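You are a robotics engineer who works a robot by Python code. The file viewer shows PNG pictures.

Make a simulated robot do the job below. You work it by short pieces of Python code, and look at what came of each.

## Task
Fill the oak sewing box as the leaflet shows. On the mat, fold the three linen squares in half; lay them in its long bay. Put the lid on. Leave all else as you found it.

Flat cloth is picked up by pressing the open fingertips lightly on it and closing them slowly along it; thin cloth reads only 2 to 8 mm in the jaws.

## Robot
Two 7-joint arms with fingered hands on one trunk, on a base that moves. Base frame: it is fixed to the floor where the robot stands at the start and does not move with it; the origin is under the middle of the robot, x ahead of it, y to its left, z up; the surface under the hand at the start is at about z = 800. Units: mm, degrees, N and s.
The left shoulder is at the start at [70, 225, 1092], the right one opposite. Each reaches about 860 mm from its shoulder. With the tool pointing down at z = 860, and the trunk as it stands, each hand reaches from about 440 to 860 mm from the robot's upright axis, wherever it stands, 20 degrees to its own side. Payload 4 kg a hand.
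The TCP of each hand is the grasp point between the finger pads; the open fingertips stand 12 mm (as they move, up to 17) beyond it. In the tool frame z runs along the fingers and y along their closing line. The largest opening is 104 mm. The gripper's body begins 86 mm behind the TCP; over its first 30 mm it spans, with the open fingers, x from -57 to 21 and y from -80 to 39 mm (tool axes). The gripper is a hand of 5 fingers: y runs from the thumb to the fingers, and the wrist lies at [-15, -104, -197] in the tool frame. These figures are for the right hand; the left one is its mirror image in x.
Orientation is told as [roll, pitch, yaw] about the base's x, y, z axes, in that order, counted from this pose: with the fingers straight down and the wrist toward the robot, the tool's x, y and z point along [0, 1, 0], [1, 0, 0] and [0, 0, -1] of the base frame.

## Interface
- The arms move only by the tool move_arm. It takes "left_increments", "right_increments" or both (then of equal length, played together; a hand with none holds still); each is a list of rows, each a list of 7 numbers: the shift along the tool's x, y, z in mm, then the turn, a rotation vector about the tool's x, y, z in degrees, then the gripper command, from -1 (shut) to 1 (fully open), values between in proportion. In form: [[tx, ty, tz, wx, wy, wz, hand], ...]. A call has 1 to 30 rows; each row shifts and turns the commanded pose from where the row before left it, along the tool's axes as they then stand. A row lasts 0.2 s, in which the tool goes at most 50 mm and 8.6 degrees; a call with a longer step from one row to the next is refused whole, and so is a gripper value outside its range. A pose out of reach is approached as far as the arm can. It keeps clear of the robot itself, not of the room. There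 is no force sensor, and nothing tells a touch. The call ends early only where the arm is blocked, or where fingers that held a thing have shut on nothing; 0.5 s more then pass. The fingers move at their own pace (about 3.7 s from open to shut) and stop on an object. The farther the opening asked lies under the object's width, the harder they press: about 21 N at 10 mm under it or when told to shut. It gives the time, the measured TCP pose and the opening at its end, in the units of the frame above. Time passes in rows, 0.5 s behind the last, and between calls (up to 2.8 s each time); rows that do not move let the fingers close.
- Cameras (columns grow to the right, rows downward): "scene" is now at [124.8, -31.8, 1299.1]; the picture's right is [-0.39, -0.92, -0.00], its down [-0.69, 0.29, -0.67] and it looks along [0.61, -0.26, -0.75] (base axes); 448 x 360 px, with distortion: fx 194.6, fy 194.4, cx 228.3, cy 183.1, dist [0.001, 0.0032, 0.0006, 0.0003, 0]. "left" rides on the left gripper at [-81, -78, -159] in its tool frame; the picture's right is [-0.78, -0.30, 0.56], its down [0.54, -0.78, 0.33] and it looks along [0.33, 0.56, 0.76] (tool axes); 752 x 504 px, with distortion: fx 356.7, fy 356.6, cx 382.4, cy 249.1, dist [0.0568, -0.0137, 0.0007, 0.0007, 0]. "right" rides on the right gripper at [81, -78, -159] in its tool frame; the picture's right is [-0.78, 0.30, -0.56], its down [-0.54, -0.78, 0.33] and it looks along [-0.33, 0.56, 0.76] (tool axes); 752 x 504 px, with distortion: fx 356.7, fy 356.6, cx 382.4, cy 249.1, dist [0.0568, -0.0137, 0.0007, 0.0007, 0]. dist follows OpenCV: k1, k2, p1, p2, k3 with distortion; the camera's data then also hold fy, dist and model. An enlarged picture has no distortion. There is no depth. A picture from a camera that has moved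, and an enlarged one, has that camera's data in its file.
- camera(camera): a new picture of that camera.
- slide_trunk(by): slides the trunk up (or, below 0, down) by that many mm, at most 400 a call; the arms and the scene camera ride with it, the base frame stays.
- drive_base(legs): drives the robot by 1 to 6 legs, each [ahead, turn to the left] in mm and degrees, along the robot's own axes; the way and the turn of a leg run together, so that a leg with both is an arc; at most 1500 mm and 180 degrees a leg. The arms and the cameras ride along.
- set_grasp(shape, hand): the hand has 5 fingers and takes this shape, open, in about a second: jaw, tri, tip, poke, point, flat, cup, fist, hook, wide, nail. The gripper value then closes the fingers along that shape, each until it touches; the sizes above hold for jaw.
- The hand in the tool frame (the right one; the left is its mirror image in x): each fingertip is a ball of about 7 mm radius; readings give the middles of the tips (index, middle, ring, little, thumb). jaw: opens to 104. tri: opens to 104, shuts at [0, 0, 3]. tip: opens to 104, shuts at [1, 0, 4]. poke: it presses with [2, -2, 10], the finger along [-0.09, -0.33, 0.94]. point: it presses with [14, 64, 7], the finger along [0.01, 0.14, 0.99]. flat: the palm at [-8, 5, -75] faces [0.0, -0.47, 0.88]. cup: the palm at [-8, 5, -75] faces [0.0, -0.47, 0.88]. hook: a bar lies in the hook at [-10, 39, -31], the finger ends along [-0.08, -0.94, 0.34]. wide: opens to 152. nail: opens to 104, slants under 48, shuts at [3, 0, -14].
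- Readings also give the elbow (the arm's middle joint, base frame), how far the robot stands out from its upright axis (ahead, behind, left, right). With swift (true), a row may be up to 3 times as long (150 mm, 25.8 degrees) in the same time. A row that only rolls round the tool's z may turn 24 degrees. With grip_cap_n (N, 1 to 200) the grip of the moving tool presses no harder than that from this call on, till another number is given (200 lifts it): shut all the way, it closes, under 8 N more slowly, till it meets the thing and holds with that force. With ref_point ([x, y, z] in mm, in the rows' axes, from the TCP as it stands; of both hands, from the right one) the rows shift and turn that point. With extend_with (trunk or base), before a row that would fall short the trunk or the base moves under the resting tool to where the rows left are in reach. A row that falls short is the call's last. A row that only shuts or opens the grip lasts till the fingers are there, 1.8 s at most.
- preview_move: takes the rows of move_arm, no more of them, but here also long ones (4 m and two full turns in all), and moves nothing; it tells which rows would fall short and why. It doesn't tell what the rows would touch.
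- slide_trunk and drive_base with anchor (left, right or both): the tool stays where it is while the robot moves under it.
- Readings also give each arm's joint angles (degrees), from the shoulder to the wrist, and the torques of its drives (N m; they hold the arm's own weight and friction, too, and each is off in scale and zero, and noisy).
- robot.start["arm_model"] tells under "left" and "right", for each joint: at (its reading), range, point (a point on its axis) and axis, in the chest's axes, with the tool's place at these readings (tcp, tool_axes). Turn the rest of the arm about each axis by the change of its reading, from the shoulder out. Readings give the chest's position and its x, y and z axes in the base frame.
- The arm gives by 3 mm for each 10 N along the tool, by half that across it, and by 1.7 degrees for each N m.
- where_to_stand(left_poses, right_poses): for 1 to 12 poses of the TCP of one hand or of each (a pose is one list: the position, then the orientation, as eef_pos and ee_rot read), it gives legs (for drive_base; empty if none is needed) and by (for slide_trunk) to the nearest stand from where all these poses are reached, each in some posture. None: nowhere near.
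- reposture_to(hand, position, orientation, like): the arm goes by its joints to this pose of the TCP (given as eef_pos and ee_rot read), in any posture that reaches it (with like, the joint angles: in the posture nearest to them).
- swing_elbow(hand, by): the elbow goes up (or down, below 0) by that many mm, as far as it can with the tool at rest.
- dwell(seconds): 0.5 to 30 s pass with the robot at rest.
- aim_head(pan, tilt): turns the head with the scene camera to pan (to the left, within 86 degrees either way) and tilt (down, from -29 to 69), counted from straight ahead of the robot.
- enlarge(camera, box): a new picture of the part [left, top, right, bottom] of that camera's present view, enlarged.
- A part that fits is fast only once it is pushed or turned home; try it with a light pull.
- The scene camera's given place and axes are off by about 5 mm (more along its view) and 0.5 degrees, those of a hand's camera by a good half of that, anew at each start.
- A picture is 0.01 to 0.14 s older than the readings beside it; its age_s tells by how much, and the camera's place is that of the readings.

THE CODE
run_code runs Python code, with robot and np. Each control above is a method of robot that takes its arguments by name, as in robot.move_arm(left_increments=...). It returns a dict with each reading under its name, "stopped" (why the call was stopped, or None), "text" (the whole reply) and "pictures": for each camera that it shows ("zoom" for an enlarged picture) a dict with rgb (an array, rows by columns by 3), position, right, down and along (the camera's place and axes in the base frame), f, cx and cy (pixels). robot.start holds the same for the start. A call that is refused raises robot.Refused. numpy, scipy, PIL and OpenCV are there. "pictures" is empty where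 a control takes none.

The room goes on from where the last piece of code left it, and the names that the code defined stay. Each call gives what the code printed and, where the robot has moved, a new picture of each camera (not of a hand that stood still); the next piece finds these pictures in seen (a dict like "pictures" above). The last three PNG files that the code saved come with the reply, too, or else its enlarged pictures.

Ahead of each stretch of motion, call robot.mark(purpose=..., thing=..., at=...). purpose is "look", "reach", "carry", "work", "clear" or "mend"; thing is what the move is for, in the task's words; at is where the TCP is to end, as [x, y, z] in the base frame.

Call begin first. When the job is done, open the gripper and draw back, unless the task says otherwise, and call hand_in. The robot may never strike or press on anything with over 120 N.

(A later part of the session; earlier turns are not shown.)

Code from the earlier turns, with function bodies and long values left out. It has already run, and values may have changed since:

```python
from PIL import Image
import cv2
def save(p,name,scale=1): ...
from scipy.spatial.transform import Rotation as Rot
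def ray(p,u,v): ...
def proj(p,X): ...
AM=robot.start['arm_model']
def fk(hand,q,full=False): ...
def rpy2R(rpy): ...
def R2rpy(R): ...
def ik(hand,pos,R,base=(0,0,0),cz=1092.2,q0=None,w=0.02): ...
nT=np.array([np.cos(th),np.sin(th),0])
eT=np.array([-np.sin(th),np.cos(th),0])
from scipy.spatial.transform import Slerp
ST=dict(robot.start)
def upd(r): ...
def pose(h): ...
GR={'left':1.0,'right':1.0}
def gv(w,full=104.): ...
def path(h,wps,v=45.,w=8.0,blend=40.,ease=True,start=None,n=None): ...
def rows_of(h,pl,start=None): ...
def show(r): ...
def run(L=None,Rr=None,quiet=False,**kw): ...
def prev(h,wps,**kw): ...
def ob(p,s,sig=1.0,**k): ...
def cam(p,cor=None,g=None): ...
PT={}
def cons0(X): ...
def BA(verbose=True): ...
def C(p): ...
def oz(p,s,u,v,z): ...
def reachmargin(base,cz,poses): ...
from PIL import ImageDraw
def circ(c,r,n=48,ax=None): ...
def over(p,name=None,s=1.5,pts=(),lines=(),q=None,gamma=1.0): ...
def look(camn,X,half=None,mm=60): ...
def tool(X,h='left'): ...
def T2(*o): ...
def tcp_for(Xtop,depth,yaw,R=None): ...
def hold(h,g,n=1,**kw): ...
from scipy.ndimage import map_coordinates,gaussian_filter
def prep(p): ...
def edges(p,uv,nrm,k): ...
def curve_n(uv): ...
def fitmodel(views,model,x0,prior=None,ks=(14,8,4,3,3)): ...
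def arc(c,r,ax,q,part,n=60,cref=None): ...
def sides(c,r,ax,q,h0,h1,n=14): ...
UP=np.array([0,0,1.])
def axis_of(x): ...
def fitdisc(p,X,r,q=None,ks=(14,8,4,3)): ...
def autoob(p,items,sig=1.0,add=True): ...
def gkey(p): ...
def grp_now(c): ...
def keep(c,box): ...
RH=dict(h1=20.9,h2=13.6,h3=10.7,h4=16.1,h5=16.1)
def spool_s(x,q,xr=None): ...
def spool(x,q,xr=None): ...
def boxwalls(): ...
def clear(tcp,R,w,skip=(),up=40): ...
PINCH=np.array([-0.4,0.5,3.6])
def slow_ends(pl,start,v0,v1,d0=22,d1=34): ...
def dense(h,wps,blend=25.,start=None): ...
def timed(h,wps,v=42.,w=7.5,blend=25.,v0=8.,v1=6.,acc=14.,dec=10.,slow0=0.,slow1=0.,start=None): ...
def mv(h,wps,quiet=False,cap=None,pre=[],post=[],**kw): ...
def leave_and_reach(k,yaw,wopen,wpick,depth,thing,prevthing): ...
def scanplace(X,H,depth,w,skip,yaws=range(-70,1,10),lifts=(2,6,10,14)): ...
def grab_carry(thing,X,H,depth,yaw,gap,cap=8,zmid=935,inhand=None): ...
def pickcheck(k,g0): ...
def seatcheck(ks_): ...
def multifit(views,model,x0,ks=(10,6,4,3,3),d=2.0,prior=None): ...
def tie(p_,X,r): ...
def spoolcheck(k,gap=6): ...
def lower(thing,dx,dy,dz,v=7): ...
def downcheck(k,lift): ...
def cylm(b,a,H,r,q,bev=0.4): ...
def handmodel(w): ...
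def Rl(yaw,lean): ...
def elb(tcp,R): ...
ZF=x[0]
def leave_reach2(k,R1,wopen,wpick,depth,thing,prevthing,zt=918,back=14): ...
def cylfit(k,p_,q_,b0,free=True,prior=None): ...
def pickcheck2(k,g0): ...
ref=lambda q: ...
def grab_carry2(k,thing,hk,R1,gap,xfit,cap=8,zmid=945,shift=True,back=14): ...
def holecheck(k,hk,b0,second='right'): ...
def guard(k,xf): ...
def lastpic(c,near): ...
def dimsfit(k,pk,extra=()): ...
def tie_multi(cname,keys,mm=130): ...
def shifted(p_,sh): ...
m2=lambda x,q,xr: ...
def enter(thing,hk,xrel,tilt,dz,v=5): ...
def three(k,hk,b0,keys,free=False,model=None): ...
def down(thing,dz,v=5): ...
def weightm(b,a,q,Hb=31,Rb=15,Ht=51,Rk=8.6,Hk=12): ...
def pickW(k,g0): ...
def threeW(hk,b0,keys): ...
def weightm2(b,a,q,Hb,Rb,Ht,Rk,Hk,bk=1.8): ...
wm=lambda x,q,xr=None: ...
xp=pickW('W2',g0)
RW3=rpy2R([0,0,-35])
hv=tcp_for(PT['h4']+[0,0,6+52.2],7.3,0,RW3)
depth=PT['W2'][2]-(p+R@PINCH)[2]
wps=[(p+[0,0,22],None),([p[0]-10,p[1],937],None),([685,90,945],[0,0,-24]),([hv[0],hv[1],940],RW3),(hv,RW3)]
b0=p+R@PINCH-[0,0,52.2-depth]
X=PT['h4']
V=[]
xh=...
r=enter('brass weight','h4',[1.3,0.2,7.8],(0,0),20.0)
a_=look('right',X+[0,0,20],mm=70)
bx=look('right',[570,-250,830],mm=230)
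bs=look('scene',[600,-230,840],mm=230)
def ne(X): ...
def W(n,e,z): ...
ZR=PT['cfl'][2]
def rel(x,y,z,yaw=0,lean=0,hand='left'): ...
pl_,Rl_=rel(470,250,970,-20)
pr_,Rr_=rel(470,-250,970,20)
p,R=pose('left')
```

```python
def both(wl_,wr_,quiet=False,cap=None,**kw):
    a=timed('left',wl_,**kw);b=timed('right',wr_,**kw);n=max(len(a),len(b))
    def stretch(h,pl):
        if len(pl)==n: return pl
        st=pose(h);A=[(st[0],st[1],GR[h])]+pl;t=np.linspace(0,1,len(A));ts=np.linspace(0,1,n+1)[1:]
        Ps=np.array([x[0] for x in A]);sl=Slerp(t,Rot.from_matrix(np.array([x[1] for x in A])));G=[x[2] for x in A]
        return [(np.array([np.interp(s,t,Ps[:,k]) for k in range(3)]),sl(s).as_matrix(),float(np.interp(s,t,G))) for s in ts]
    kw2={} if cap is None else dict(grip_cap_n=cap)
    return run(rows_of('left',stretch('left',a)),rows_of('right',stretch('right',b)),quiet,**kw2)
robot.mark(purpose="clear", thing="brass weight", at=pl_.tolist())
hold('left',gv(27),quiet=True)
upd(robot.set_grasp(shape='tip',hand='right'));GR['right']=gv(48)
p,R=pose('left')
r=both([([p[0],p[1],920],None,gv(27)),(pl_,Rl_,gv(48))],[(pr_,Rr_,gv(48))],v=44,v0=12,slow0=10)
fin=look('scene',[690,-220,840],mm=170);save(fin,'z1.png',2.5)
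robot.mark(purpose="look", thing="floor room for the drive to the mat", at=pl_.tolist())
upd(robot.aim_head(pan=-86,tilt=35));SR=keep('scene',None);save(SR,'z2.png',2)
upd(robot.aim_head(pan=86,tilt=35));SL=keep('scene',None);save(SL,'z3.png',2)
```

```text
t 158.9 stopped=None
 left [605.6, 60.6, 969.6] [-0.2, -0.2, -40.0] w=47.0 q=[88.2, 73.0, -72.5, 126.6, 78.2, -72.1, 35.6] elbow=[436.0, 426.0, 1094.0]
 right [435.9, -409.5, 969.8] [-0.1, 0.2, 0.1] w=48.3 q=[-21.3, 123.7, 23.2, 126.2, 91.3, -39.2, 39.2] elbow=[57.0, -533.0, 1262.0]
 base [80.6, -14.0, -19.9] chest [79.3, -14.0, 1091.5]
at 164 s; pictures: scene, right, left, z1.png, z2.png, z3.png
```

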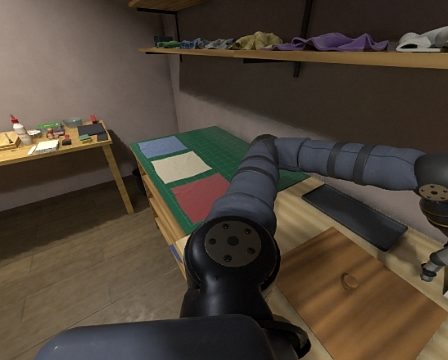

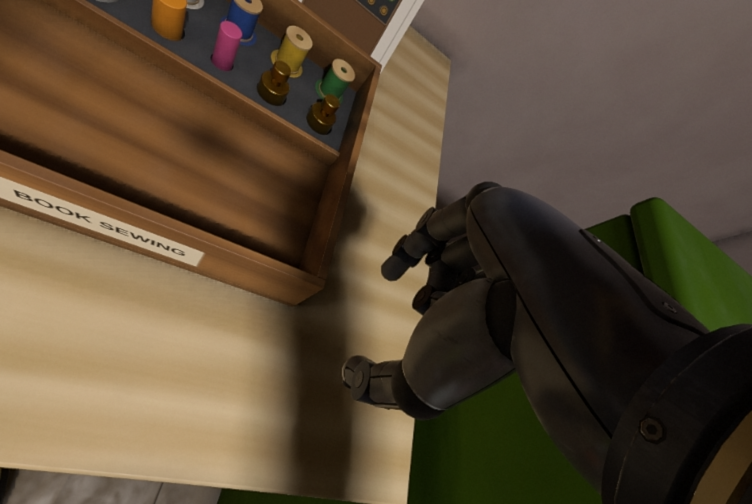

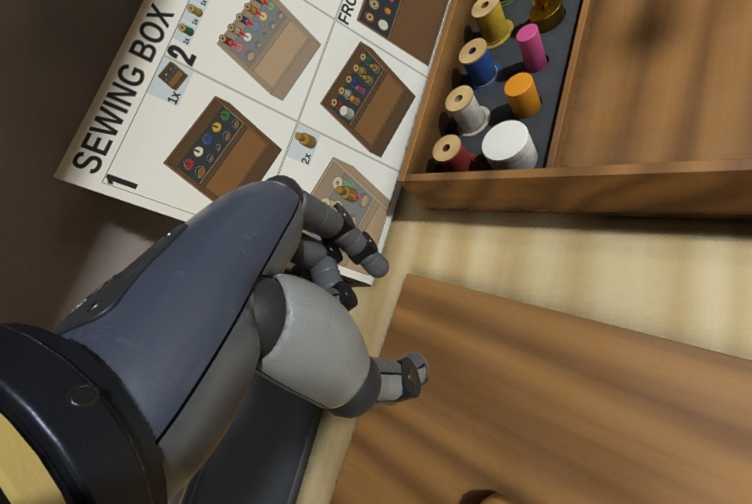

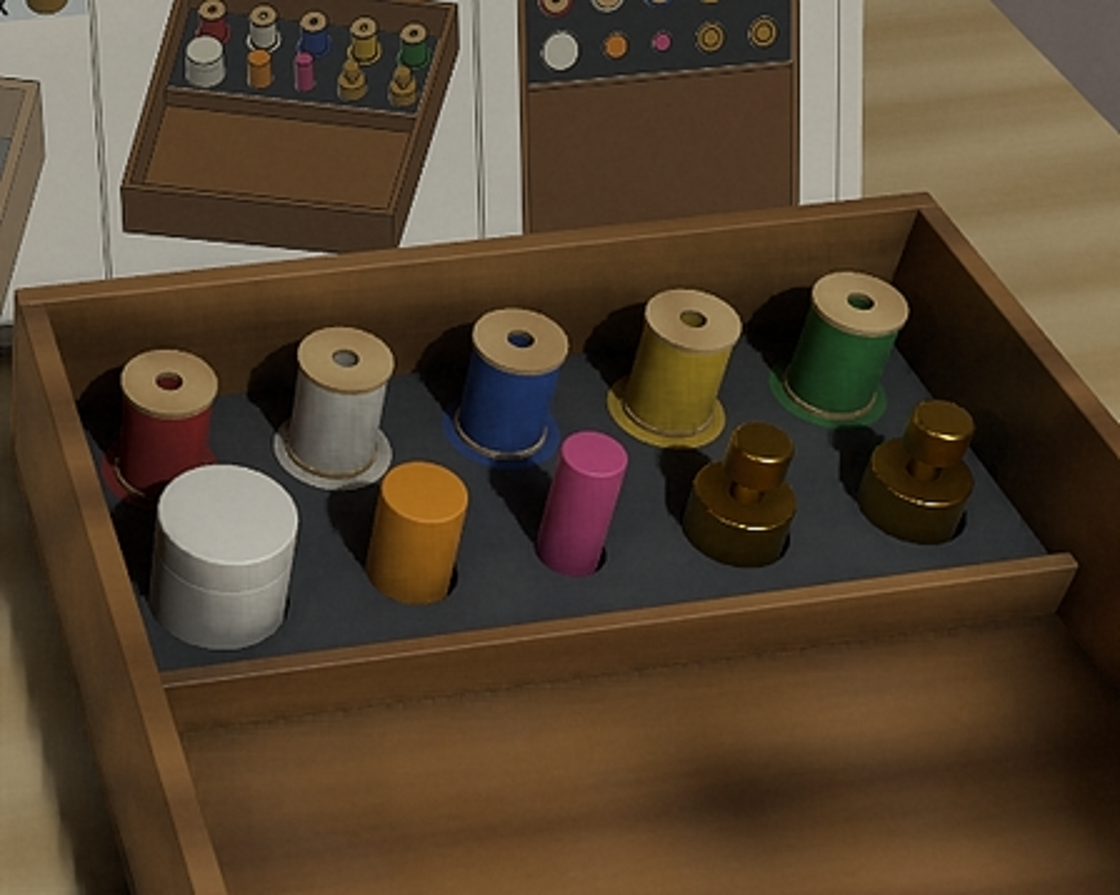

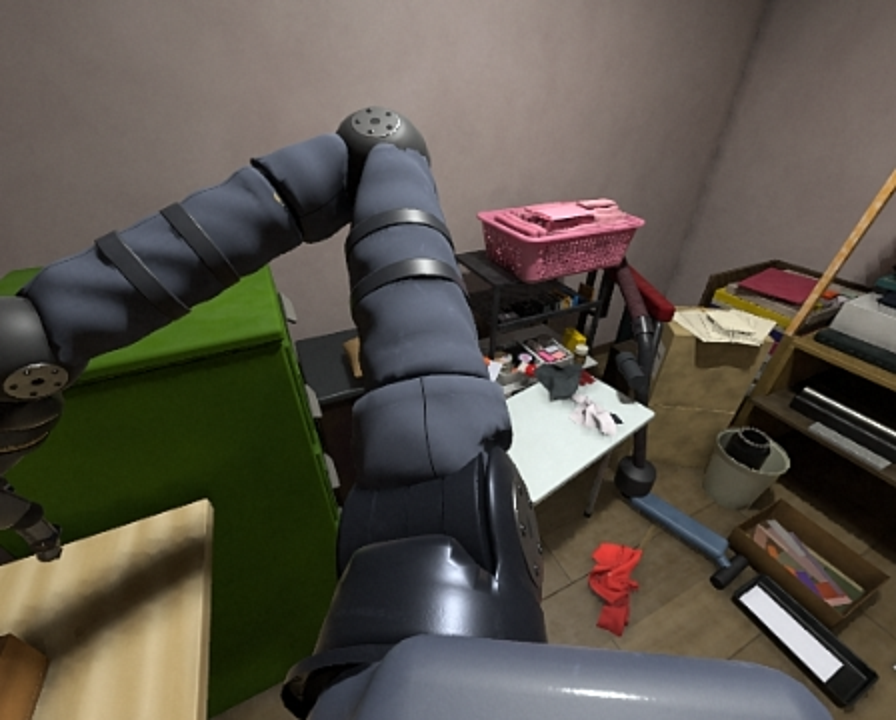

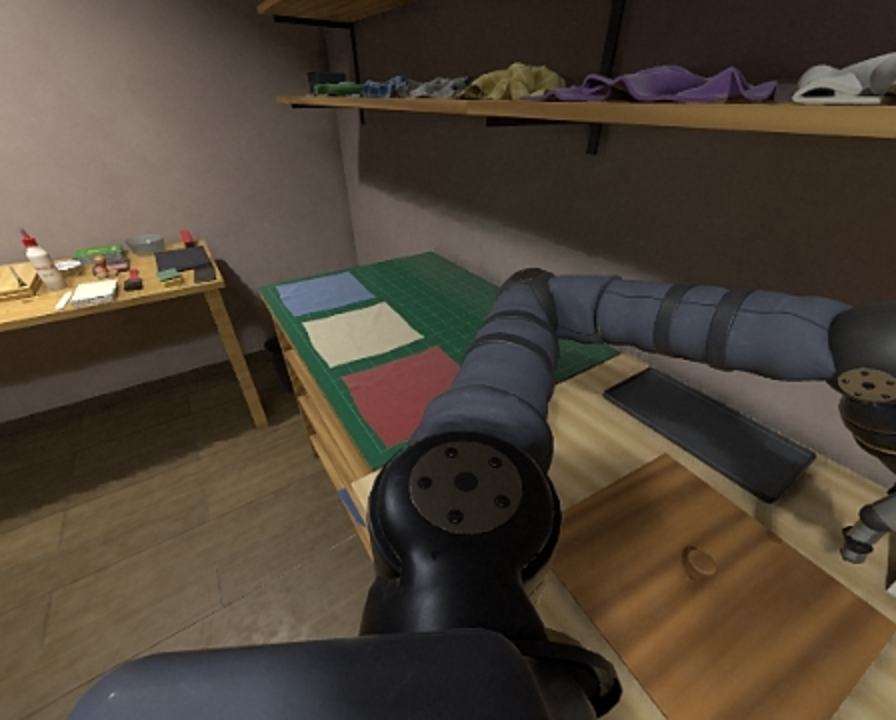

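```python
for n_,uv in dict(redcloth=(615,632),lamp=(735,597),lamp2=(845,712),tableleg=(587,517),bucket=(745,505),cab=(280,690)).items(): print(n_,ne(oz(SR,2,*uv,0)))
o,d=ray(C(SR),283/2,343/2);k=((np.array([220,-660])-o[:2])@d[:2])/(d[:2]@d[:2]);print('cab top',o+k*d)
for n_,uv in dict(leg=(262,428),fl1=(0,700),fl2=(200,640),wallfoot=(0,420)).items(): print(n_,ne(oz(SL,2,*uv,0)))
for n_,uv in dict(matNL=(260,289),matNR=(373,470),r1=(343,378),r2=(440,347),r4=(392,447),c1=(302,322),c2=(384,302),c3=(423,337),c4=(329,368),b1=(277,287),b2=(349,272),b3=(375,298),b4=(293,316)).items(): print(n_,ne(oz(SL,2,*uv,802)))
def basenow():
    c=np.array(ST['chest position']);ax=np.array(ST['chest axes'][0]);return c[0],c[1],np.degrees(np.arctan2(ax[1],ax[0]))
def sim(legs,b=None):
    x,y,h=b or basenow();out=[]
    for d,t in legs:
        for i in range(50):
            hm=np.radians(h+t/100);x+=d/50*np.cos(hm);y+=d/50*np.sin(hm);h+=t/50
        out.append((*np.round(ne([x,y])),round(h-9.7,1)))
    return (x,y,h),[tuple(float(v) for v in o) for o in out]
print(sim([[-330,-60.3],[-600,0],[0,75]]))
def RT(yaw,lean=0): return Rl(9.7+yaw,lean)
for nm,ec,hd in(('red',625,-15),('cream',929,5),('blue',1233,25)):
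    b=W(-80,860,0);B=(b[0],b[1],9.7+hd)
    for n_,z in((472,812),(472,950),(600,812)):
        ql,el=ik('left',W(n_,ec+100,z),RT(-5,-12),base=B,q0=[60,50,-60,90,60,-65,30]);qr,er=ik('right',W(n_,ec-100,z),RT(5,12),base=B,q0=[60,50,60,90,-60,-65,-30])
        print(nm,n_,z,ql,round(el,1),qr,round(er,1))
print(RT(0,-12),RT(0,12))
```

```text
redcloth [-571.4 -379.     0. ]
lamp [-992.1 -289.8    0. ]
lamp2 [-977.7   11.5    0. ]
tableleg [-759.4 -717.8    0. ]
bucket [-1357.8  -494.3     0. ]
cab [ 343.6 -663.4    0. ]
cab top [ 211.4 -661.7 1011.8]
leg [ 156.7 1675.8    0. ]
fl1 [-624.9  975.8    0. ]
fl2 [-182.2  836.8    0. ]
wallfoot [-887.9 2437.9    0. ]
matNL [ 295.9 1347.3  802. ]
matNR [297.1 458.4 802. ]
r1 [347.2 734.9 802. ]
r2 [594.8 727.7 802. ]
r4 [346.4 488.  802. ]
c1 [ 345.3 1047.6  802. ]
c2 [ 588.6 1040.8  802. ]
c3 [583.7 793.7 802. ]
c4 [334.1 789.8 802. ]
b1 [ 345.4 1334.3  802. ]
b2 [ 589.7 1333.3  802. ]
b3 [ 577.5 1082.1  802. ]
b4 [ 334.2 1097.6  802. ]
((np.float64(-223.83300690354739), np.float64(819.170442312912), np.float64(-5.2860435118768265)), [(-82.0, 245.0, -90.0), (-83.0, 845.0, -90.0), (-83.0, 845.0, -15.0)])
red 472 812 [ 56.1  20.7 -64.6 102.1  26.2 -87.9  79.5] 0.0 [ 44.1 -21.   33.4  89.8  -5.2 -98.7 -39.4] 0.0
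red 472 950 [ 73.5  19.9 -61.6 103.8  42.2 -99.1  80.3] 0.0 [  52.6   -4.    11.8   91.5   14.5 -113.   -13.9] 0.0
red 600 812 [ 64.8  16.8 -64.4  73.5  34.5 -70.9  65.6] 0.0 [ 71.4 -19.9  63.8  47.6 -30.  -72.7 -43.9] 0.0
cream 472 812 [ 54.5  42.5 -60.3 107.1  46.7 -67.3  51.8] 0.0 [ 20.9 -21.   -1.1 111.3 -10.9 -94.8   1.5] 0.0
cream 472 950 [ 71.   42.  -56.6 108.7  60.8 -81.1  52.2] 0.0 [  38.9  -21.    -2.4  114.4  -12.5 -113.     4.7] 9.5
cream 600 812 [ 64.6  27.2 -62.1  73.   54.4 -59.7  34.5] 0.0 [ 41.5 -21.   12.4  80.4 -12.1 -81.9  -2.2] 0.0
blue 472 812 [ 64.5  30.4 -53.3  58.   77.8 -62.2 -10.9] 0.0 [ 32.3 -21.  -17.3  87.2 -24.6 -88.4  40.4] 0.0
blue 472 950 [ 77.1  31.  -51.7  60.1  79.1 -75.2  -4.7] 0.0 [  49.7  -21.   -17.9   88.8  -19.4 -106.7   40.1] 0.0
blue 600 812 [ 79.    3.3 -46.6   7.2  76.5 -50.  -34.6] 31.8 [ 50.8 -21.    3.1  58.8 -25.3 -72.5  32.6] 0.0
[[-0.2  1.   0. ]
 [ 1.   0.2 -0.2]
 [-0.2  0.  -1. ]] [[-0.2  1.  -0. ]
 [ 1.   0.2  0.2]
 [ 0.2  0.  -1. ]]
at 164 s; pictures: none, as the robot has not moved
```

```python
def jm(h,q): lo,hi=np.array(AM[h]['range']).T;return round(float(np.min(np.minimum(q-lo,hi-q))))
Q0=[75,45,-70,100,55,-70,45]
for nm,ec,hd in(('red',611,-24),('cream',918,0),('blue',1212,25)):
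    b=W(-75,905,0);B=(b[0],b[1],9.7+hd)
    for n_,z in((468,812),(430,945),(535,812)):
        ql,el=ik('left',W(n_,ec+98,z),RT(-6,-12),base=B,q0=Q0);qr,er=ik('right',W(n_,ec-98,z),RT(6,12),base=B,q0=Q0)
        print(nm,n_,z,ql,round(el,1),jm('left',ql),qr,round(er,1),jm('right',qr))
print(sim([[-315,-60.3],[-670,0],[0,66]]))
```

```text
red 468 812 [ 63.1  25.2 -73.  102.6  30.2 -87.8  91.4] 0.0 27 [ 65.4  35.1 -64.6  75.4  75.8 -56.8   6.9] 0.0 58
red 430 945 [  78.3   23.1  -69.1  110.2   45.5 -102.7   95.1] 0.0 12 [ 75.5  41.5 -60.3  87.2  80.7 -70.6  14.8] 0.0 44
red 535 812 [ 66.   25.4 -72.2  90.5  33.8 -79.   83.9] 0.0 36 [ 69.2  21.2 -61.   52.6  76.4 -57.9  -4.2] 0.0 44
cream 468 812 [ 61.4  45.  -71.4 112.6  43.8 -67.   65.7] 0.0 31 [ 61.7  40.9 -71.9 111.6  41.9 -69.4  67.9] 0.0 32
cream 430 945 [ 76.4  47.3 -65.7 122.5  60.1 -81.8  68.9] 0.0 21 [ 76.9  42.6 -66.4 121.6  58.2 -84.   71.6] 0.0 22
cream 535 812 [ 64.8  38.9 -71.3  97.1  48.6 -62.5  57. ] 0.0 47 [ 65.2  35.3 -71.8  96.2  46.7 -64.2  59.3] 0.0 48
blue 468 812 [ 65.6  33.5 -63.6  72.3  76.9 -57.5   3.6] 0.0 57 [ 63.4  24.4 -73.1 101.3  30.  -88.1  91.9] 0.0 27
blue 430 945 [ 75.7  40.2 -59.7  84.5  81.3 -71.   12. ] 0.0 44 [  78.5   22.3  -69.2  108.8   45.  -102.9   95.5] 0.0 12
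blue 535 812 [ 69.8  19.1 -59.7  48.3  77.2 -58.5  -8.1] 0.0 42 [ 66.2  24.7 -72.3  89.3  33.6 -79.2  84.4] 0.0 36
((np.float64(-226.46701043563078), np.float64(877.1771282027673), np.float64(-14.286043511876898)), [(-75.0, 233.0, -90.0), (-75.0, 903.0, -90.0), (-75.0, 903.0, -24.0)])
at 164 s; pictures: none, as the robot has not moved
```

```python
robot.mark(purpose="reach", thing="red linen square", at=W(468,611,812).tolist())
r=upd(robot.drive_base(legs=[[-315,-60.3],[-670,0],[0,66]]));show(r);print(ne(basenow()[:2]),basenow()[2]-9.7)
upd(robot.aim_head(pan=0,tilt=45))
```

```text
t 173.5 stopped=None
 left [295.0, 994.7, 969.7] [-0.1, -0.2, -34.9] w=47.0 q=[88.2, 72.8, -72.4, 126.5, 78.0, -72.2, 35.7] elbow=[94.0, 1343.0, 1094.0]
 right [166.4, 511.5, 969.5] [0.2, 0.0, 5.1] w=48.3 q=[-21.2, 123.2, 23.0, 126.3, 91.3, -39.0, 39.0] elbow=[-202.0, 355.0, 1260.0]
 base [-222.7, 879.3, -14.9] chest [-223.4, 874.3, 1091.5]
[-72.9 899.4] -24.639536805176945
at 176 s; pictures: scene, right, left
```

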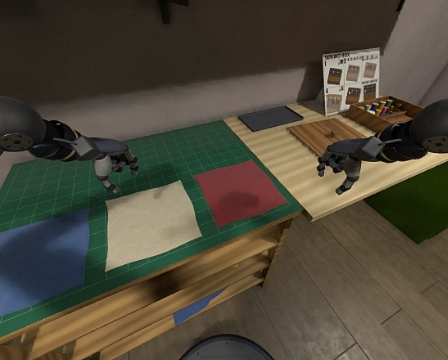

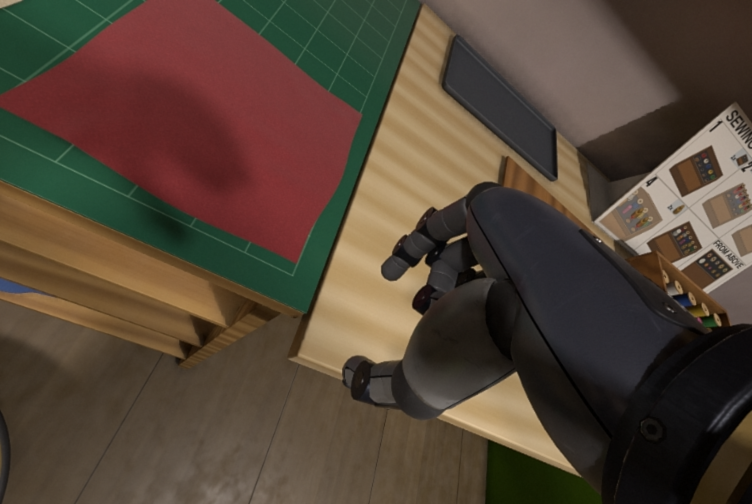

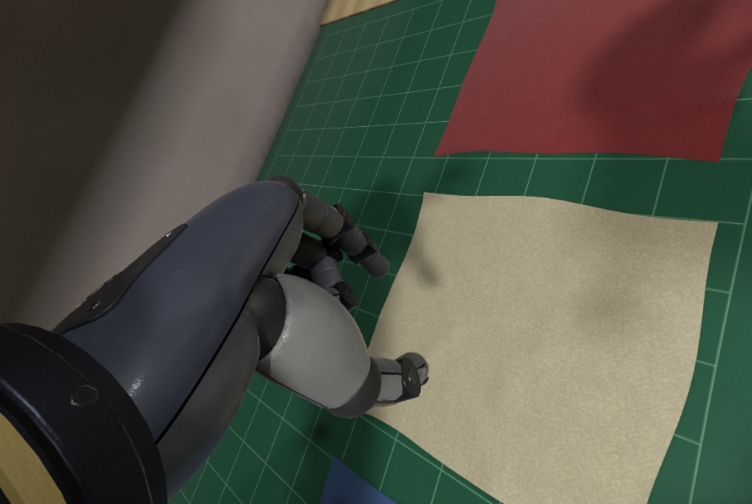

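```python
def ortho(p,n0,n1,e0,e1,z,s=2.0,q=None):
    q=q or C(p);ns=np.arange(n1,n0,-1/s);es=np.arange(e1,e0,-1/s);N,E=np.meshgrid(ns,es,indexing='ij')
    X=N[...,None]*nT+E[...,None]*eT+np.array([0,0,z]);X=X.reshape(-1,3);uv=proj(q,X).reshape(*N.shape,2).astype(np.float32)
    bad=(((X-q['position'])@q['along'])<20).reshape(N.shape);uv[bad]=-10
    if p.get('dist') is not None:
        Xc=X-q['position'];r2=((Xc@q['right'])**2+(Xc@q['down'])**2)/(Xc@q['along'])**2;uv[(r2>2.6).reshape(N.shape)]=-10
    return cv2.remap(p['rgb'],uv[...,0],uv[...,1],cv2.INTER_CUBIC)
def gridimg(im,n0,n1,e0,e1,s,name,step=50,gamma=1,marks=()):
    if gamma!=1: im=(255*(im/255.)**gamma).astype(np.uint8)
    I=Image.fromarray(im);d=ImageDraw.Draw(I)
    for n in np.arange(np.ceil(n0/step)*step,n1,step):
        y=(n1-n)*s;d.line([0,y,10,y],fill=(255,255,0));d.text((12,y-5),'%d'%n,fill=(255,255,0))
    for e in np.arange(np.ceil(e0/step)*step,e1,step):
        x=(e1-e)*s;d.line([x,0,x,10],fill=(255,255,0));d.text((x-10,12),'%d'%e,fill=(255,255,0))
    for n,e in marks:
        x=(e1-e)*s;y=(n1-n)*s;d.line([x-5,y,x+5,y],fill=(0,255,255));d.line([x,y-5,x,y+5],fill=(0,255,255))
    if name: I.save(name)
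    return np.array(I)
ms=look('scene',W(470,620,802),mm=230);ml=keep('left',[380,0,752,250]);mr=keep('right',[0,0,430,290])
box=(280,680,440,830)
O_=[ortho(p_,*box,802) for p_ in(ms,ml,mr)]
save(np.hstack([gridimg(o,*box,2,None,gamma=.7) for o in O_]),'z1.png',0.75)
# height of the mat from the grid lines
def lines_only(o):
    o=o.astype(float);g=(o[...,1]>o[...,0]*1.15)&(o[...,1]>o[...,2])&(o[...,1]>15);g=cv2.erode(g.astype(np.uint8),np.ones((15,15)))>0
    v=o.sum(-1);v=(gaussian_filter(v,1.2)-gaussian_filter(v,5))/(gaussian_filter(v,5)+20);return v*g
for (i,j) in((0,1),(0,2),(1,2)):
    pp_=(ms,ml,mr);res=[]
    for z in np.arange(796,808.1,1):
        A=lines_only(ortho(pp_[i],*box,z));B=lines_only(ortho(pp_[j],*box,z));res.append((A*B).sum()/np.sqrt((A*A*(B!=0)).sum()*(B*B*(A!=0)).sum()+1e-9))
    print(i,j,np.round(res,2).tolist())
```

```text
0 1 [0.17, 0.26, 0.34, 0.37, 0.4, 0.41, 0.37, 0.26, 0.1, -0.08, -0.23, -0.32, -0.34]
0 2 [0.25, 0.38, 0.6, 0.77, 0.8, 0.65, 0.42, 0.24, 0.14, 0.11, 0.1, 0.07, 0.04]
1 2 [-0.08, 0.02, 0.23, 0.41, 0.73, 0.73, 0.12, -0.35, -0.4, -0.32, -0.21, -0.12, -0.06]
at 176 s; pictures: z1.png
```

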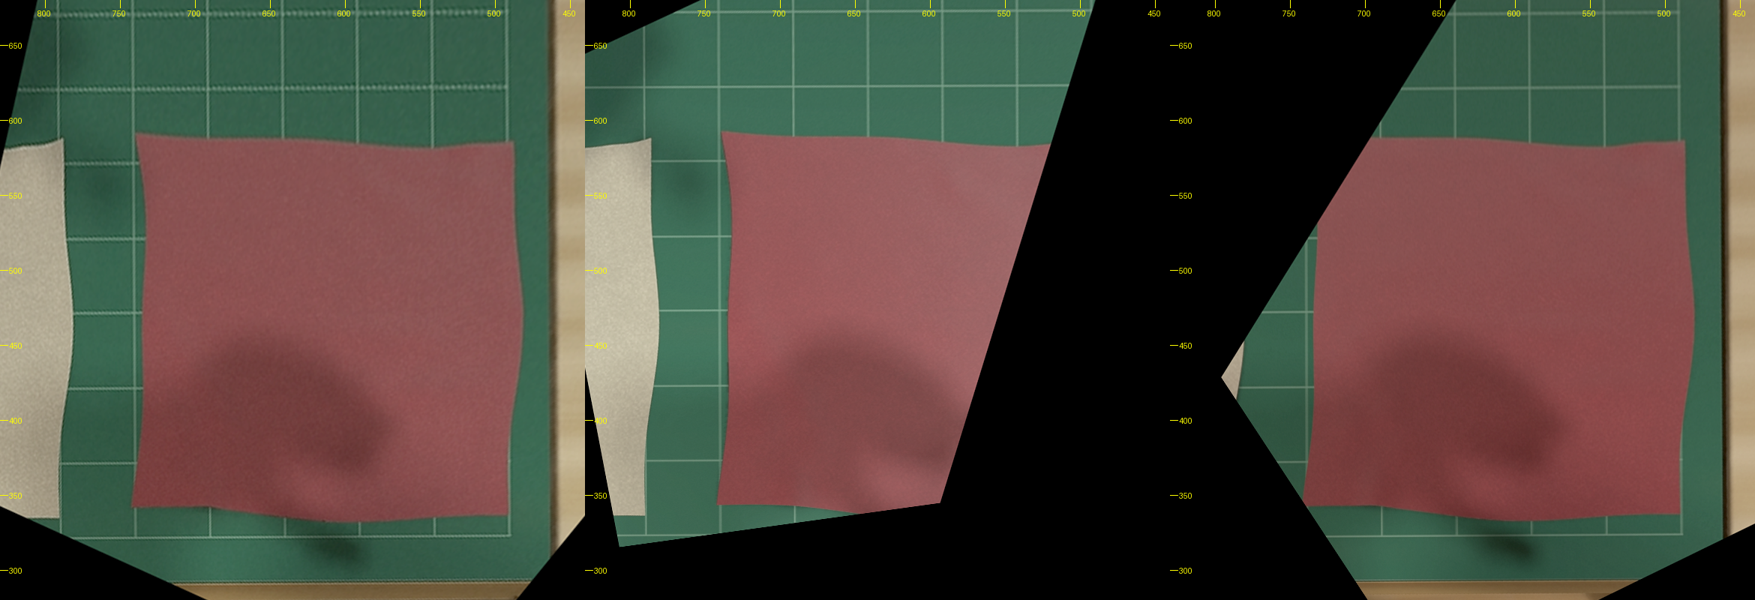

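```python
ZM=800.4
PIN={'left':np.array([-0.4,0.0,3.6]),'right':np.array([0.4,0.0,3.6])}
def tcpc(h,n,e,ztip,R): return W(n,e,ztip)-R@PIN[h]
RL0,RR0=RT(-5,-13),RT(5,13)
pl1=tcpc('left',466,706,ZM+12,RL0);pr1=tcpc('right',461,509,ZM+12,RR0)
print(np.linalg.norm(pl1+RL0@[-81,-78,-159]-pr1-RR0@[81,-78,-159]))
wl_=[(pl1+[0,0,60]+10*eT,RL0),(pl1,RL0)];wr_=[(pr1+[0,0,60]-10*eT,RR0),(pr1,RR0)]
print(robot.preview_move(left_increments=rows_of('left',path('left',wl_,n=14)),right_increments=rows_of('right',path('right',wr_,n=14)))['text'])
robot.mark(purpose="reach", thing="red linen square", at=pl1.tolist())
r=both(wl_,wr_,v=40,v1=8,slow1=8);print(r['left_fingertips'],r['right_fingertips'],r['left_joint torques'],r['right_joint torques'])
def tips(h):
    p,R=pose(h);f=np.array(ST[h+'_fingertips']);return np.array([ne(p+R@f[0]),ne(p+R@f[4])])
print(tips('left'),tips('right'))
def closeups(mm=70):
    out=[]
    for h in('left','right'): out.append(look(h,pose(h)[0]-[0,0,8],mm=mm))
    return out
cu=closeups();save(np.hstack([over(c_,None,1.0,gamma=.7) for c_ in cu]),'z1.png')
```

```text
127.09962993985715
right hand would fall short: row 11, 12, 13, 14 (row 11: joint 1, 2 at its end (1 is at the shoulder); short by 15.0 mm and 1.0 degrees; another posture of the arm reaches the last pose; with extend_with the robot looks for a place from which the rows are in reach)
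left fingertips at the last pose, as now bent (base frame): [[371.0, 778.0, 812.0], [335.0, 794.0, 860.0], [330.0, 812.0, 865.0], [328.0, 824.0, 868.0], [310.0, 773.0, 813.0]]
right fingertips at the last pose, as now bent (base frame): [[399.0, 587.0, 813.0], [370.0, 559.0, 860.0], [372.0, 541.0, 864.0], [374.0, 529.0, 868.0], [338.0, 571.0, 813.0]]
t 178.3 stopped=None
 left [339.8, 782.8, 854.4] [-13.0, -0.2, 4.7] w=47.0 q=[76.4, 30.2, -82.5, 107.8, 40.5, -86.7, 100.3] elbow=[218.0, 1143.0, 1025.0]
 right [359.8, 565.9, 877.6] [12.6, -0.1, 14.3] w=48.3 q=[-66.5, 146.6, 45.8, 81.6, 131.3, -27.0, -1.7] elbow=[-1.0, 407.0, 1192.0]
 base [-222.6, 879.3, -15.0] chest [-223.3, 874.5, 1091.7]
[[0.6, 31.6, 4.3], [8.3, -4.1, -46.8], [24.8, -6.2, -56.1], [36.3, -8.1, -62.0], [0.0, -32.5, 3.0]] [[0.5, 31.1, 3.1], [-8.9, -4.5, -47.5], [-24.5, -6.8, -55.0], [-36.9, -7.5, -61.7], [-0.1, -31.8, 4.5]] [16.18, -0.86, 6.88, -0.49, -0.76, -0.11, -0.04] [17.69, 1.06, 4.05, -2.5, 0.11, 0.57, 0.07]
[[498.3 711.2 850.2]
 [434.4 716.5 851.4]] [[480.9 500.8 874.7]
 [418.2 495.5 873.1]]
at 178 s; pictures: scene, right, left, z1.png
```

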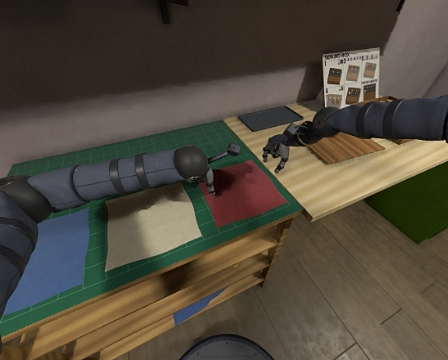

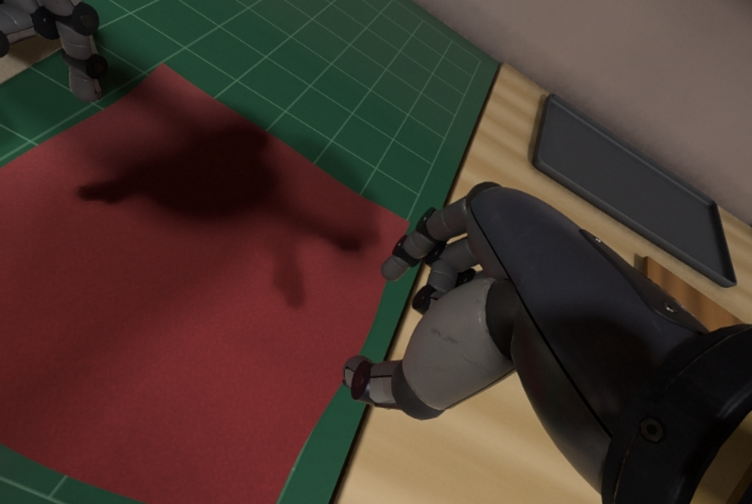

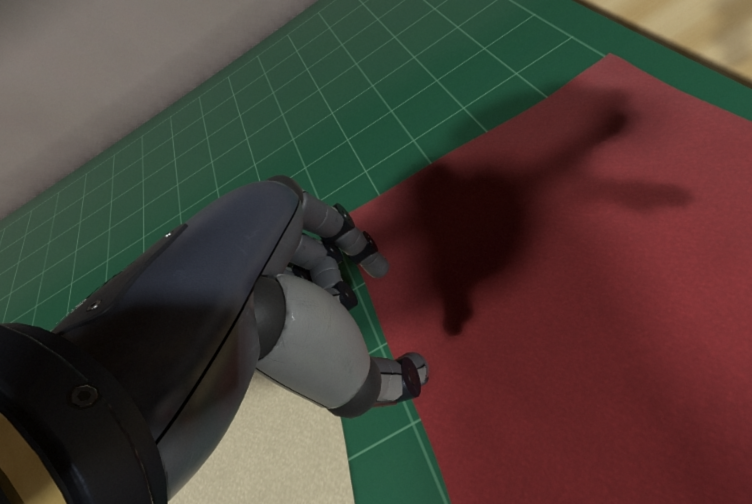

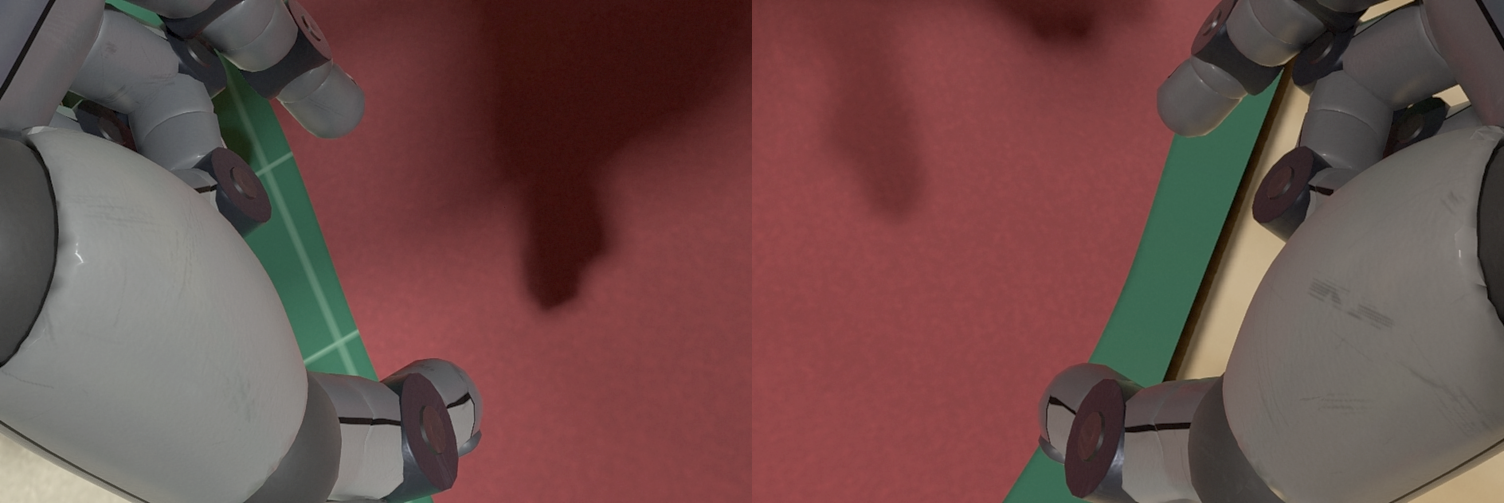

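```python
def jpath(h,qa,qb,n=11):
    B=basenow();Rb=Rot.from_euler('z',B[2],degrees=True).as_matrix();c=np.array(ST['chest position']);S=handmodel(48).copy()
    if h=='right': S[:,0]*=-1
    for s in np.linspace(0,1,n):
        T,Ts=fk(h,np.array(qa)*(1-s)+np.array(qb)*s,True);p=Rb@T[:3,3]+c;R=Rb@T[:3,:3]
        Cn=p+S[:,:3]@R.T;print(round(s,1),ne(p),R2rpy(R),'low',round((Cn[:,2]-S[:,3]).min()),'elbow',ne(Rb@Ts[3]+c))
qa=np.array(ST['right_joint angles'])
pe=pr1+[0,0,90]
for q0 in([65,35,-65,75,76,-57,7],[40,45,-30,80,70,-65,10],[20,45,-10,80,60,-70,15]):
    qb,e=ik('right',pe,RR0,base=basenow(),q0=q0);print(qb,e)
jpath('right',qa,qb)
qb,e=ik('right',pe,RR0,base=basenow(),q0=[65,35,-65,75,76,-57,7]);jpath('right',qa,qb)
```

```text
[ 73.5  36.3 -62.3  79.5  79.  -66.   12. ] 0.0018334455595199136
[ 61.9  28.4 -40.1  79.6  65.  -78.7   7.7] 0.0056004113560127605
[ 57.1  22.  -28.2  79.6  56.1 -85.8   3.7] 0.008314005054502091
0.0 [449.9 497.4 878.4] [12.5 -0.2 14.3] low 867 elbow [  67.   401.2 1192.1]
0.1 [394.6 347.9 940.8] [ 3.9 -2.1  3.9] low 928 elbow [ -14.4  374.3 1219. ]
0.2 [308.8 237.  978.6] [ 0.3 -3.8 -6.7] low 965 elbow [ -96.4  360.  1216.2]
0.3 [219.2 168.8 978. ] [  1.1  -4.1 -16.1] low 964 elbow [-165.9  355.  1184. ]
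0.4 [153.5 141.4 940.8] [  5.   -2.5 -22.8] low 928 elbow [-211.3  355.9 1128.7]
0.5 [131.1 149.1 883. ] [ 10.6   0.4 -25.4] low 872 elbow [-224.8  360.3 1060.6]
0.6 [157.1 185.5 827.2] [ 16.4   3.4 -23.3] low 815 elbow [-203.8  367.1  993.1]
0.7 [222.4 244.4 794.4] [ 21.1   5.  -16.8] low 782 elbow [-151.6  377.   939.1]
0.8 [308.3 320.8 796.9] [22.9  4.6 -7.3] low 784 elbow [-76.4 392.  909.1]
0.9 [393.8 410.  836.4] [20.5  2.5  3.7] low 825 elbow [  9.8 415.1 908.9]
1.0 [461.1 507.8 905.3] [13.  -0.  14.7] low 894 elbow [ 93.5 449.2 938.6]
0.0 [449.9 497.4 878.4] [12.5 -0.2 14.3] low 867 elbow [  67.   401.2 1192.1]
0.1 [395.9 344.6 941.9] [ 4.2 -2.4  2.1] low 929 elbow [ -11.6  378.9 1227.2]
0.2 [310.4 232.5 982.5] [  1.6  -4.8 -10. ] low 968 elbow [ -92.2  367.1 1232.2]
0.3 [222.5 165.3 983.6] [  3.9  -5.5 -20.6] low 969 elbow [-161.5  362.  1207.4]
0.4 [161.7 140.5 947.3] [  9.4  -4.  -27.7] low 934 elbow [-207.9  359.9 1159.2]
0.5 [147.2 151.9 891.5] [ 16.1  -0.9 -30.1] low 880 elbow [-223.4  358.3 1098.6]
0.6 [181.  192.7 840.4] [ 22.5   2.2 -27.1] low 829 elbow [-205.5  356.3 1039.1]
0.7 [249.6 256.2 813.7] [ 27.    3.6 -19.5] low 802 elbow [-157.8  355.1  994. ]
0.8 [331.3 335.6 819.4] [27.8  3.1 -8.8] low 808 elbow [-88.7 357.8 973.7]
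0.9 [405.8 422.6 853.5] [23.3  1.3  3.1] low 843 elbow [-10.4 368.  983.3]
1.0 [461.1 507.8 905.3] [13.  -0.  14.7] low 894 elbow [  64.2  389.8 1022.3]
at 178 s; pictures: none, as the robot has not moved
```

```python
pe=pr1+[0,0,125]
robot.mark(purpose="mend", thing="right arm's posture for the red linen square", at=pe.tolist())
p,R=pose('right');pu=p+[0,0,70]-40*nT
print(robot.preview_move(right_increments=rows_of('right',timed('right',[(pu,R)])))['text'])
qb,e=ik('right',pe,RR0,base=basenow(),q0=[75,40,-65,80,78,-65,10]);print(qb)
r=mv('right',[(pu,R)])
try:
    r=upd(robot.reposture_to(hand='right',position=pe.tolist(),orientation=R2rpy(RR0).tolist(),like=qb.tolist()));show(r)
except robot.Refused as e: print('refused',e)
```

```text
every row is in reach
right fingertips at the last pose, as now bent (base frame): [[350.0, 568.0, 945.0], [321.0, 540.0, 992.0], [323.0, 523.0, 996.0], [325.0, 510.0, 1001.0], [289.0, 552.0, 945.0]]
[ 78.1  36.4 -63.4  79.1  81.7 -68.3  12.9]
t 179.8 stopped=None
 left [339.2, 782.9, 854.1] [-13.0, -0.2, 4.7] w=47.0 q=[76.3, 30.2, -82.5, 107.9, 40.5, -86.7, 100.3] elbow=[218.0, 1143.0, 1024.0]
 right [320.4, 559.2, 947.6] [12.5, -0.1, 14.2] w=48.3 q=[-54.3, 140.9, 43.6, 91.1, 129.9, -31.9, 2.9] elbow=[-49.0, 391.0, 1234.0]
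 base [-222.7, 879.3, -15.0] chest [-223.4, 874.5, 1091.7]
t 184.6 stopped=None
 left [339.2, 782.9, 854.1] [-13.0, -0.2, 4.7] w=47.0 q=[76.4, 30.2, -82.5, 108.0, 40.6, -86.7, 100.4] elbow=[219.0, 1143.0, 1024.0]
 right [369.2, 577.9, 940.5] [13.1, 0.3, 14.7] w=48.3 q=[78.7, 36.4, -64.2, 78.9, 82.3, -68.3, 13.0] elbow=[2.0, 393.0, 1046.0]
 base [-222.7, 879.3, -15.0] chest [-223.2, 874.6, 1091.2]
at 185 s; pictures: scene, right
```

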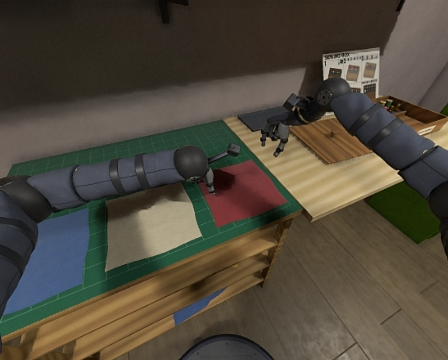

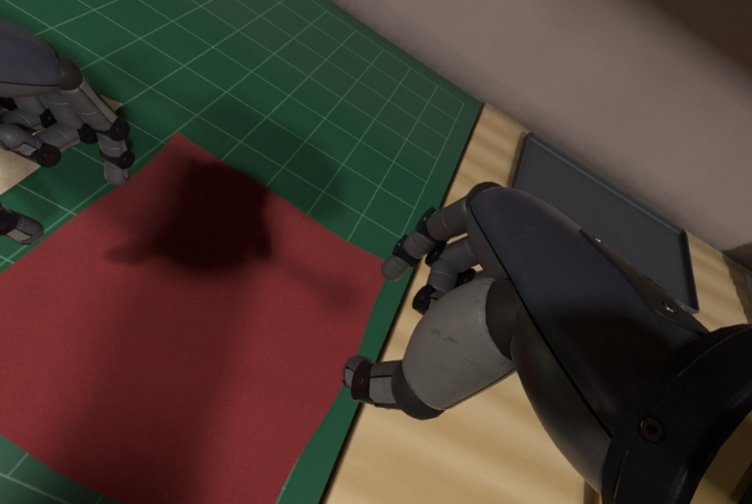

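```python
_run=run
def run(L=None,Rr=None,quiet=False,**kw):
    a={}
    if L is not None:a['left_increments']=L[:30]
    if Rr is not None:a['right_increments']=Rr[:30]
    if L is not None and Rr is not None and len(L)!=len(Rr): raise ValueError('len')
    t=robot.preview_move(**a)['text']
    if 'fall short' in t: raise RuntimeError(t)
    return _run(L,Rr,quiet,**kw)
pl1=tcpc('left',466,706,ZM+11,RL0);pr1=tcpc('right',461,509,ZM+11,RR0)
robot.mark(purpose="reach", thing="red linen square", at=pl1.tolist())
r=both([(pl1+[0,0,20],RL0),(pl1,RL0)],[(pr1,RR0)],v=35,v1=6,slow1=6)
def state():
    for h in('left','right'): print(h,'tips',tips(h).tolist().__repr__() if 0 else np.round(tips(h),1).tolist(),'w',ST[h+'_grip_width'],'tq',ST[h+'_joint torques'][:4])
state()
cu=closeups();save(np.hstack([over(c_,None,1.0,gamma=.7,pts=[W(*tips(c_['cam'])[i][:2],z) for i in(0,1) for z in(tips(c_['cam'])[i][2],ZM+1)]) for c_ in cu]),'z1.png')
s_=look('scene',W(465,608,810),mm=150);over(s_,'z2.png',2.5,gamma=.7);
```

```text
t 186.5 stopped=None
 left [340.3, 775.3, 814.8] [-12.8, 0.3, 4.7] w=47.0 q=[73.1, 28.6, -85.2, 104.9, 36.8, -83.4, 101.7] elbow=[216.0, 1135.0, 1007.0]
 right [369.2, 577.9, 814.5] [12.8, -0.1, 14.7] w=48.3 q=[66.0, 36.1, -66.0, 77.4, 76.4, -56.0, 9.1] elbow=[-13.0, 399.0, 987.0]
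 base [-222.7, 879.3, -15.0] chest [-223.4, 874.4, 1092.1]
left tips [[497.5, 703.8, 810.3], [433.6, 709.1, 812.0]] w 47.0 tq [15.98, -1.58, 6.44, -0.24]
right tips [[492.2, 511.3, 811.6], [429.5, 505.6, 810.0]] w 48.3 tq [16.98, 1.51, 4.27, 2.41]
at 186 s; pictures: scene, right, left, z1.png, z2.png
```

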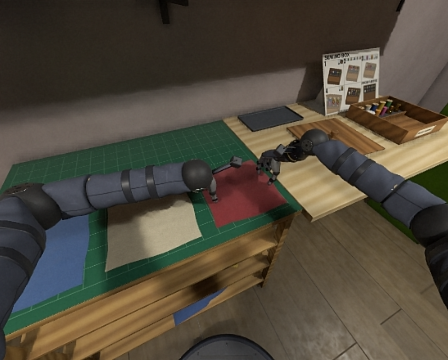

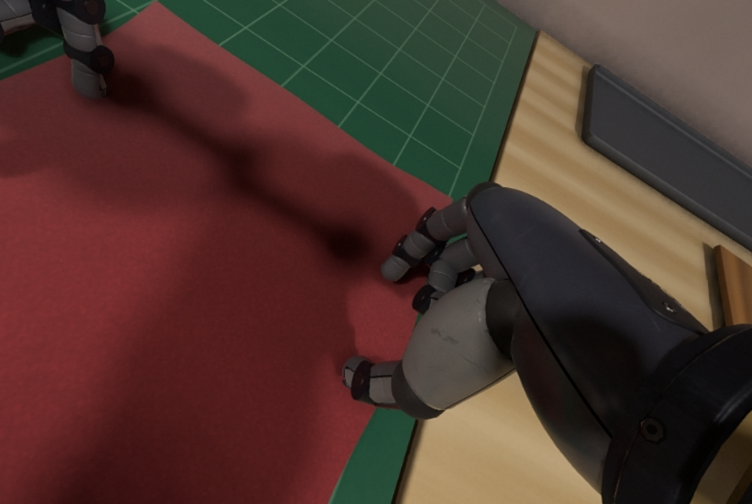

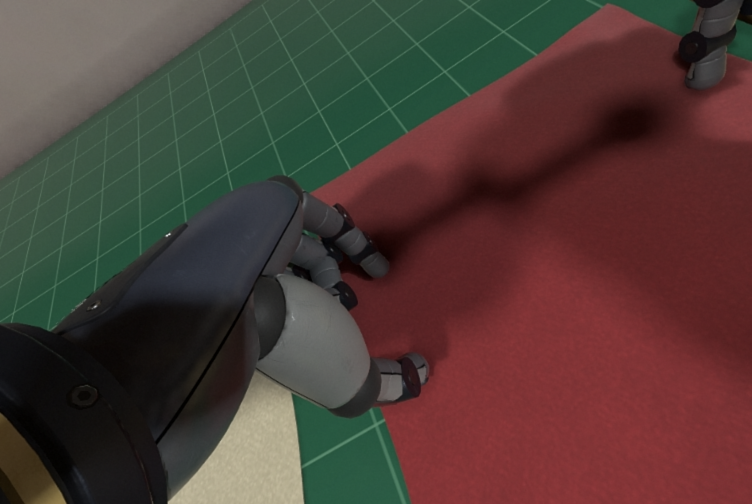

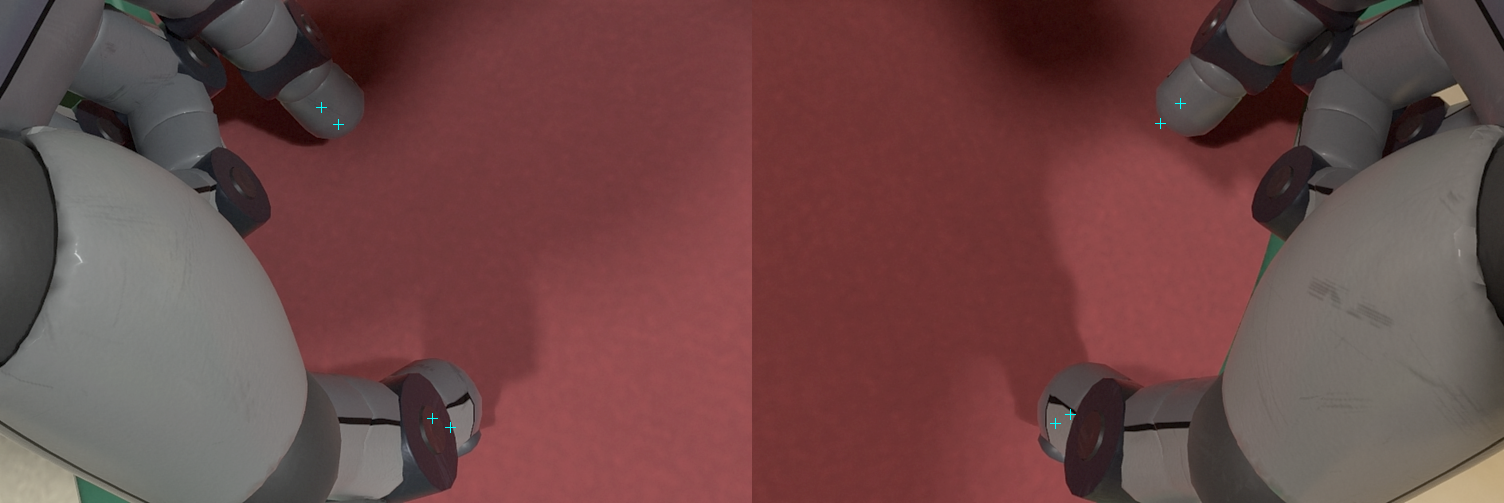

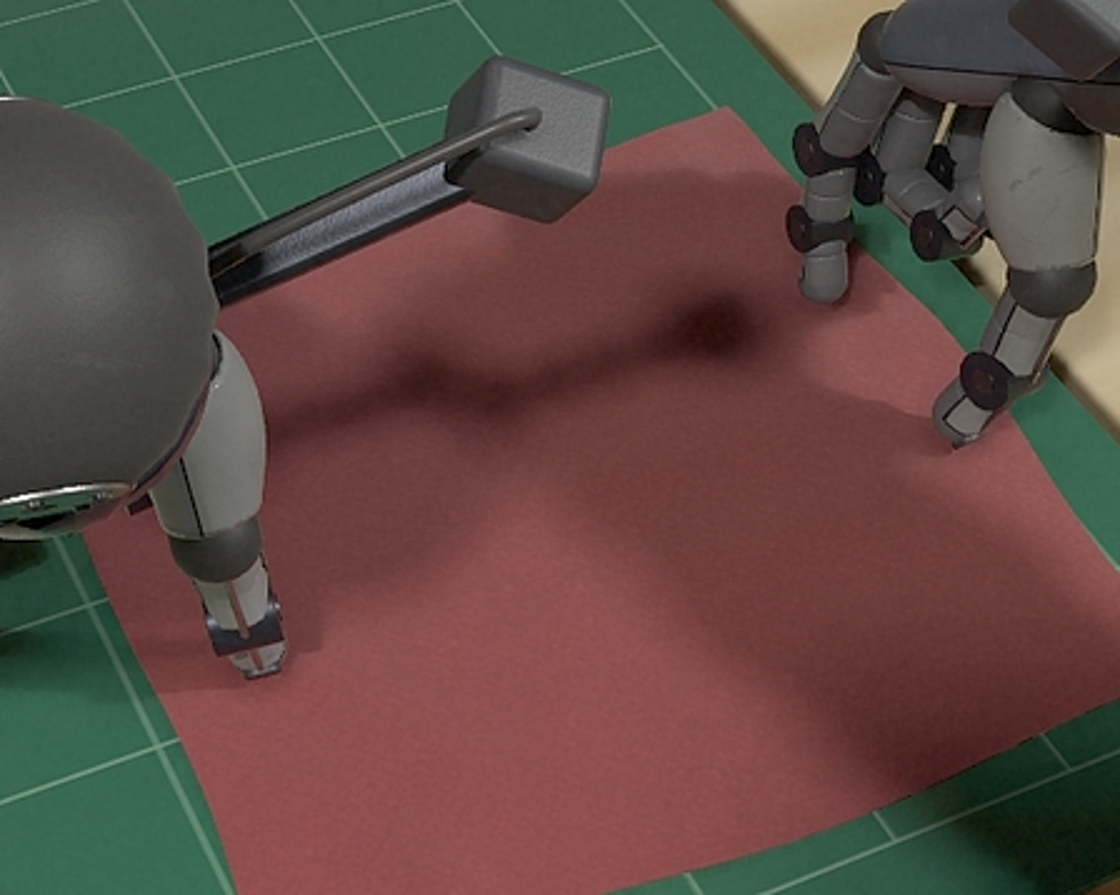

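```python
def shiftboth(dl,dr,n=1,g=None,quiet=False,**kw):
    L=[[*(pose('left')[1].T@np.array(dl,float)/n),0,0,0,GR['left'] if g is None else g]]*n
    Rr=[[*(pose('right')[1].T@np.array(dr,float)/n),0,0,0,GR['right'] if g is None else g]]*n
    return run(L,Rr,quiet,**kw)
robot.mark(purpose="work", thing="red linen square", at=(pl1-[0,0,4.5]).tolist())
r=shiftboth([0,0,-4.5],[0,0,-4.5],n=2);state();print(r['left_fingertips'][::4],r['right_fingertips'][::4])
cu=closeups();save(np.hstack([over(c_,None,1.0,gamma=.7) for c_ in cu]),'z1.png')
```

```text
t 187.2 stopped=None
 left [339.9, 775.3, 813.0] [-13.0, 0.2, 4.7] w=47.5 q=[72.8, 28.6, -85.2, 104.8, 36.4, -83.1, 101.8] elbow=[215.0, 1136.0, 1005.0]
 right [369.2, 577.9, 811.7] [12.8, -0.2, 14.7] w=48.3 q=[65.7, 36.0, -66.0, 77.1, 76.3, -55.7, 8.9] elbow=[-13.0, 400.0, 985.0]
 base [-222.7, 879.3, -15.0] chest [-224.0, 874.6, 1092.2]
left tips [[497.1, 703.8, 808.6], [435.2, 709.7, 810.5]] w 47.5 tq [13.27, -0.51, 4.99, -0.81]
right tips [[492.2, 511.3, 808.9], [429.5, 505.6, 807.2]] w 48.3 tq [16.76, 1.11, 3.91, 1.95]
[[0.6, 31.6, 4.3], [0.7, -30.6, 2.5]] [[0.5, 31.1, 3.1], [-0.1, -31.8, 4.5]]
at 187 s; pictures: scene, z1.png
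```

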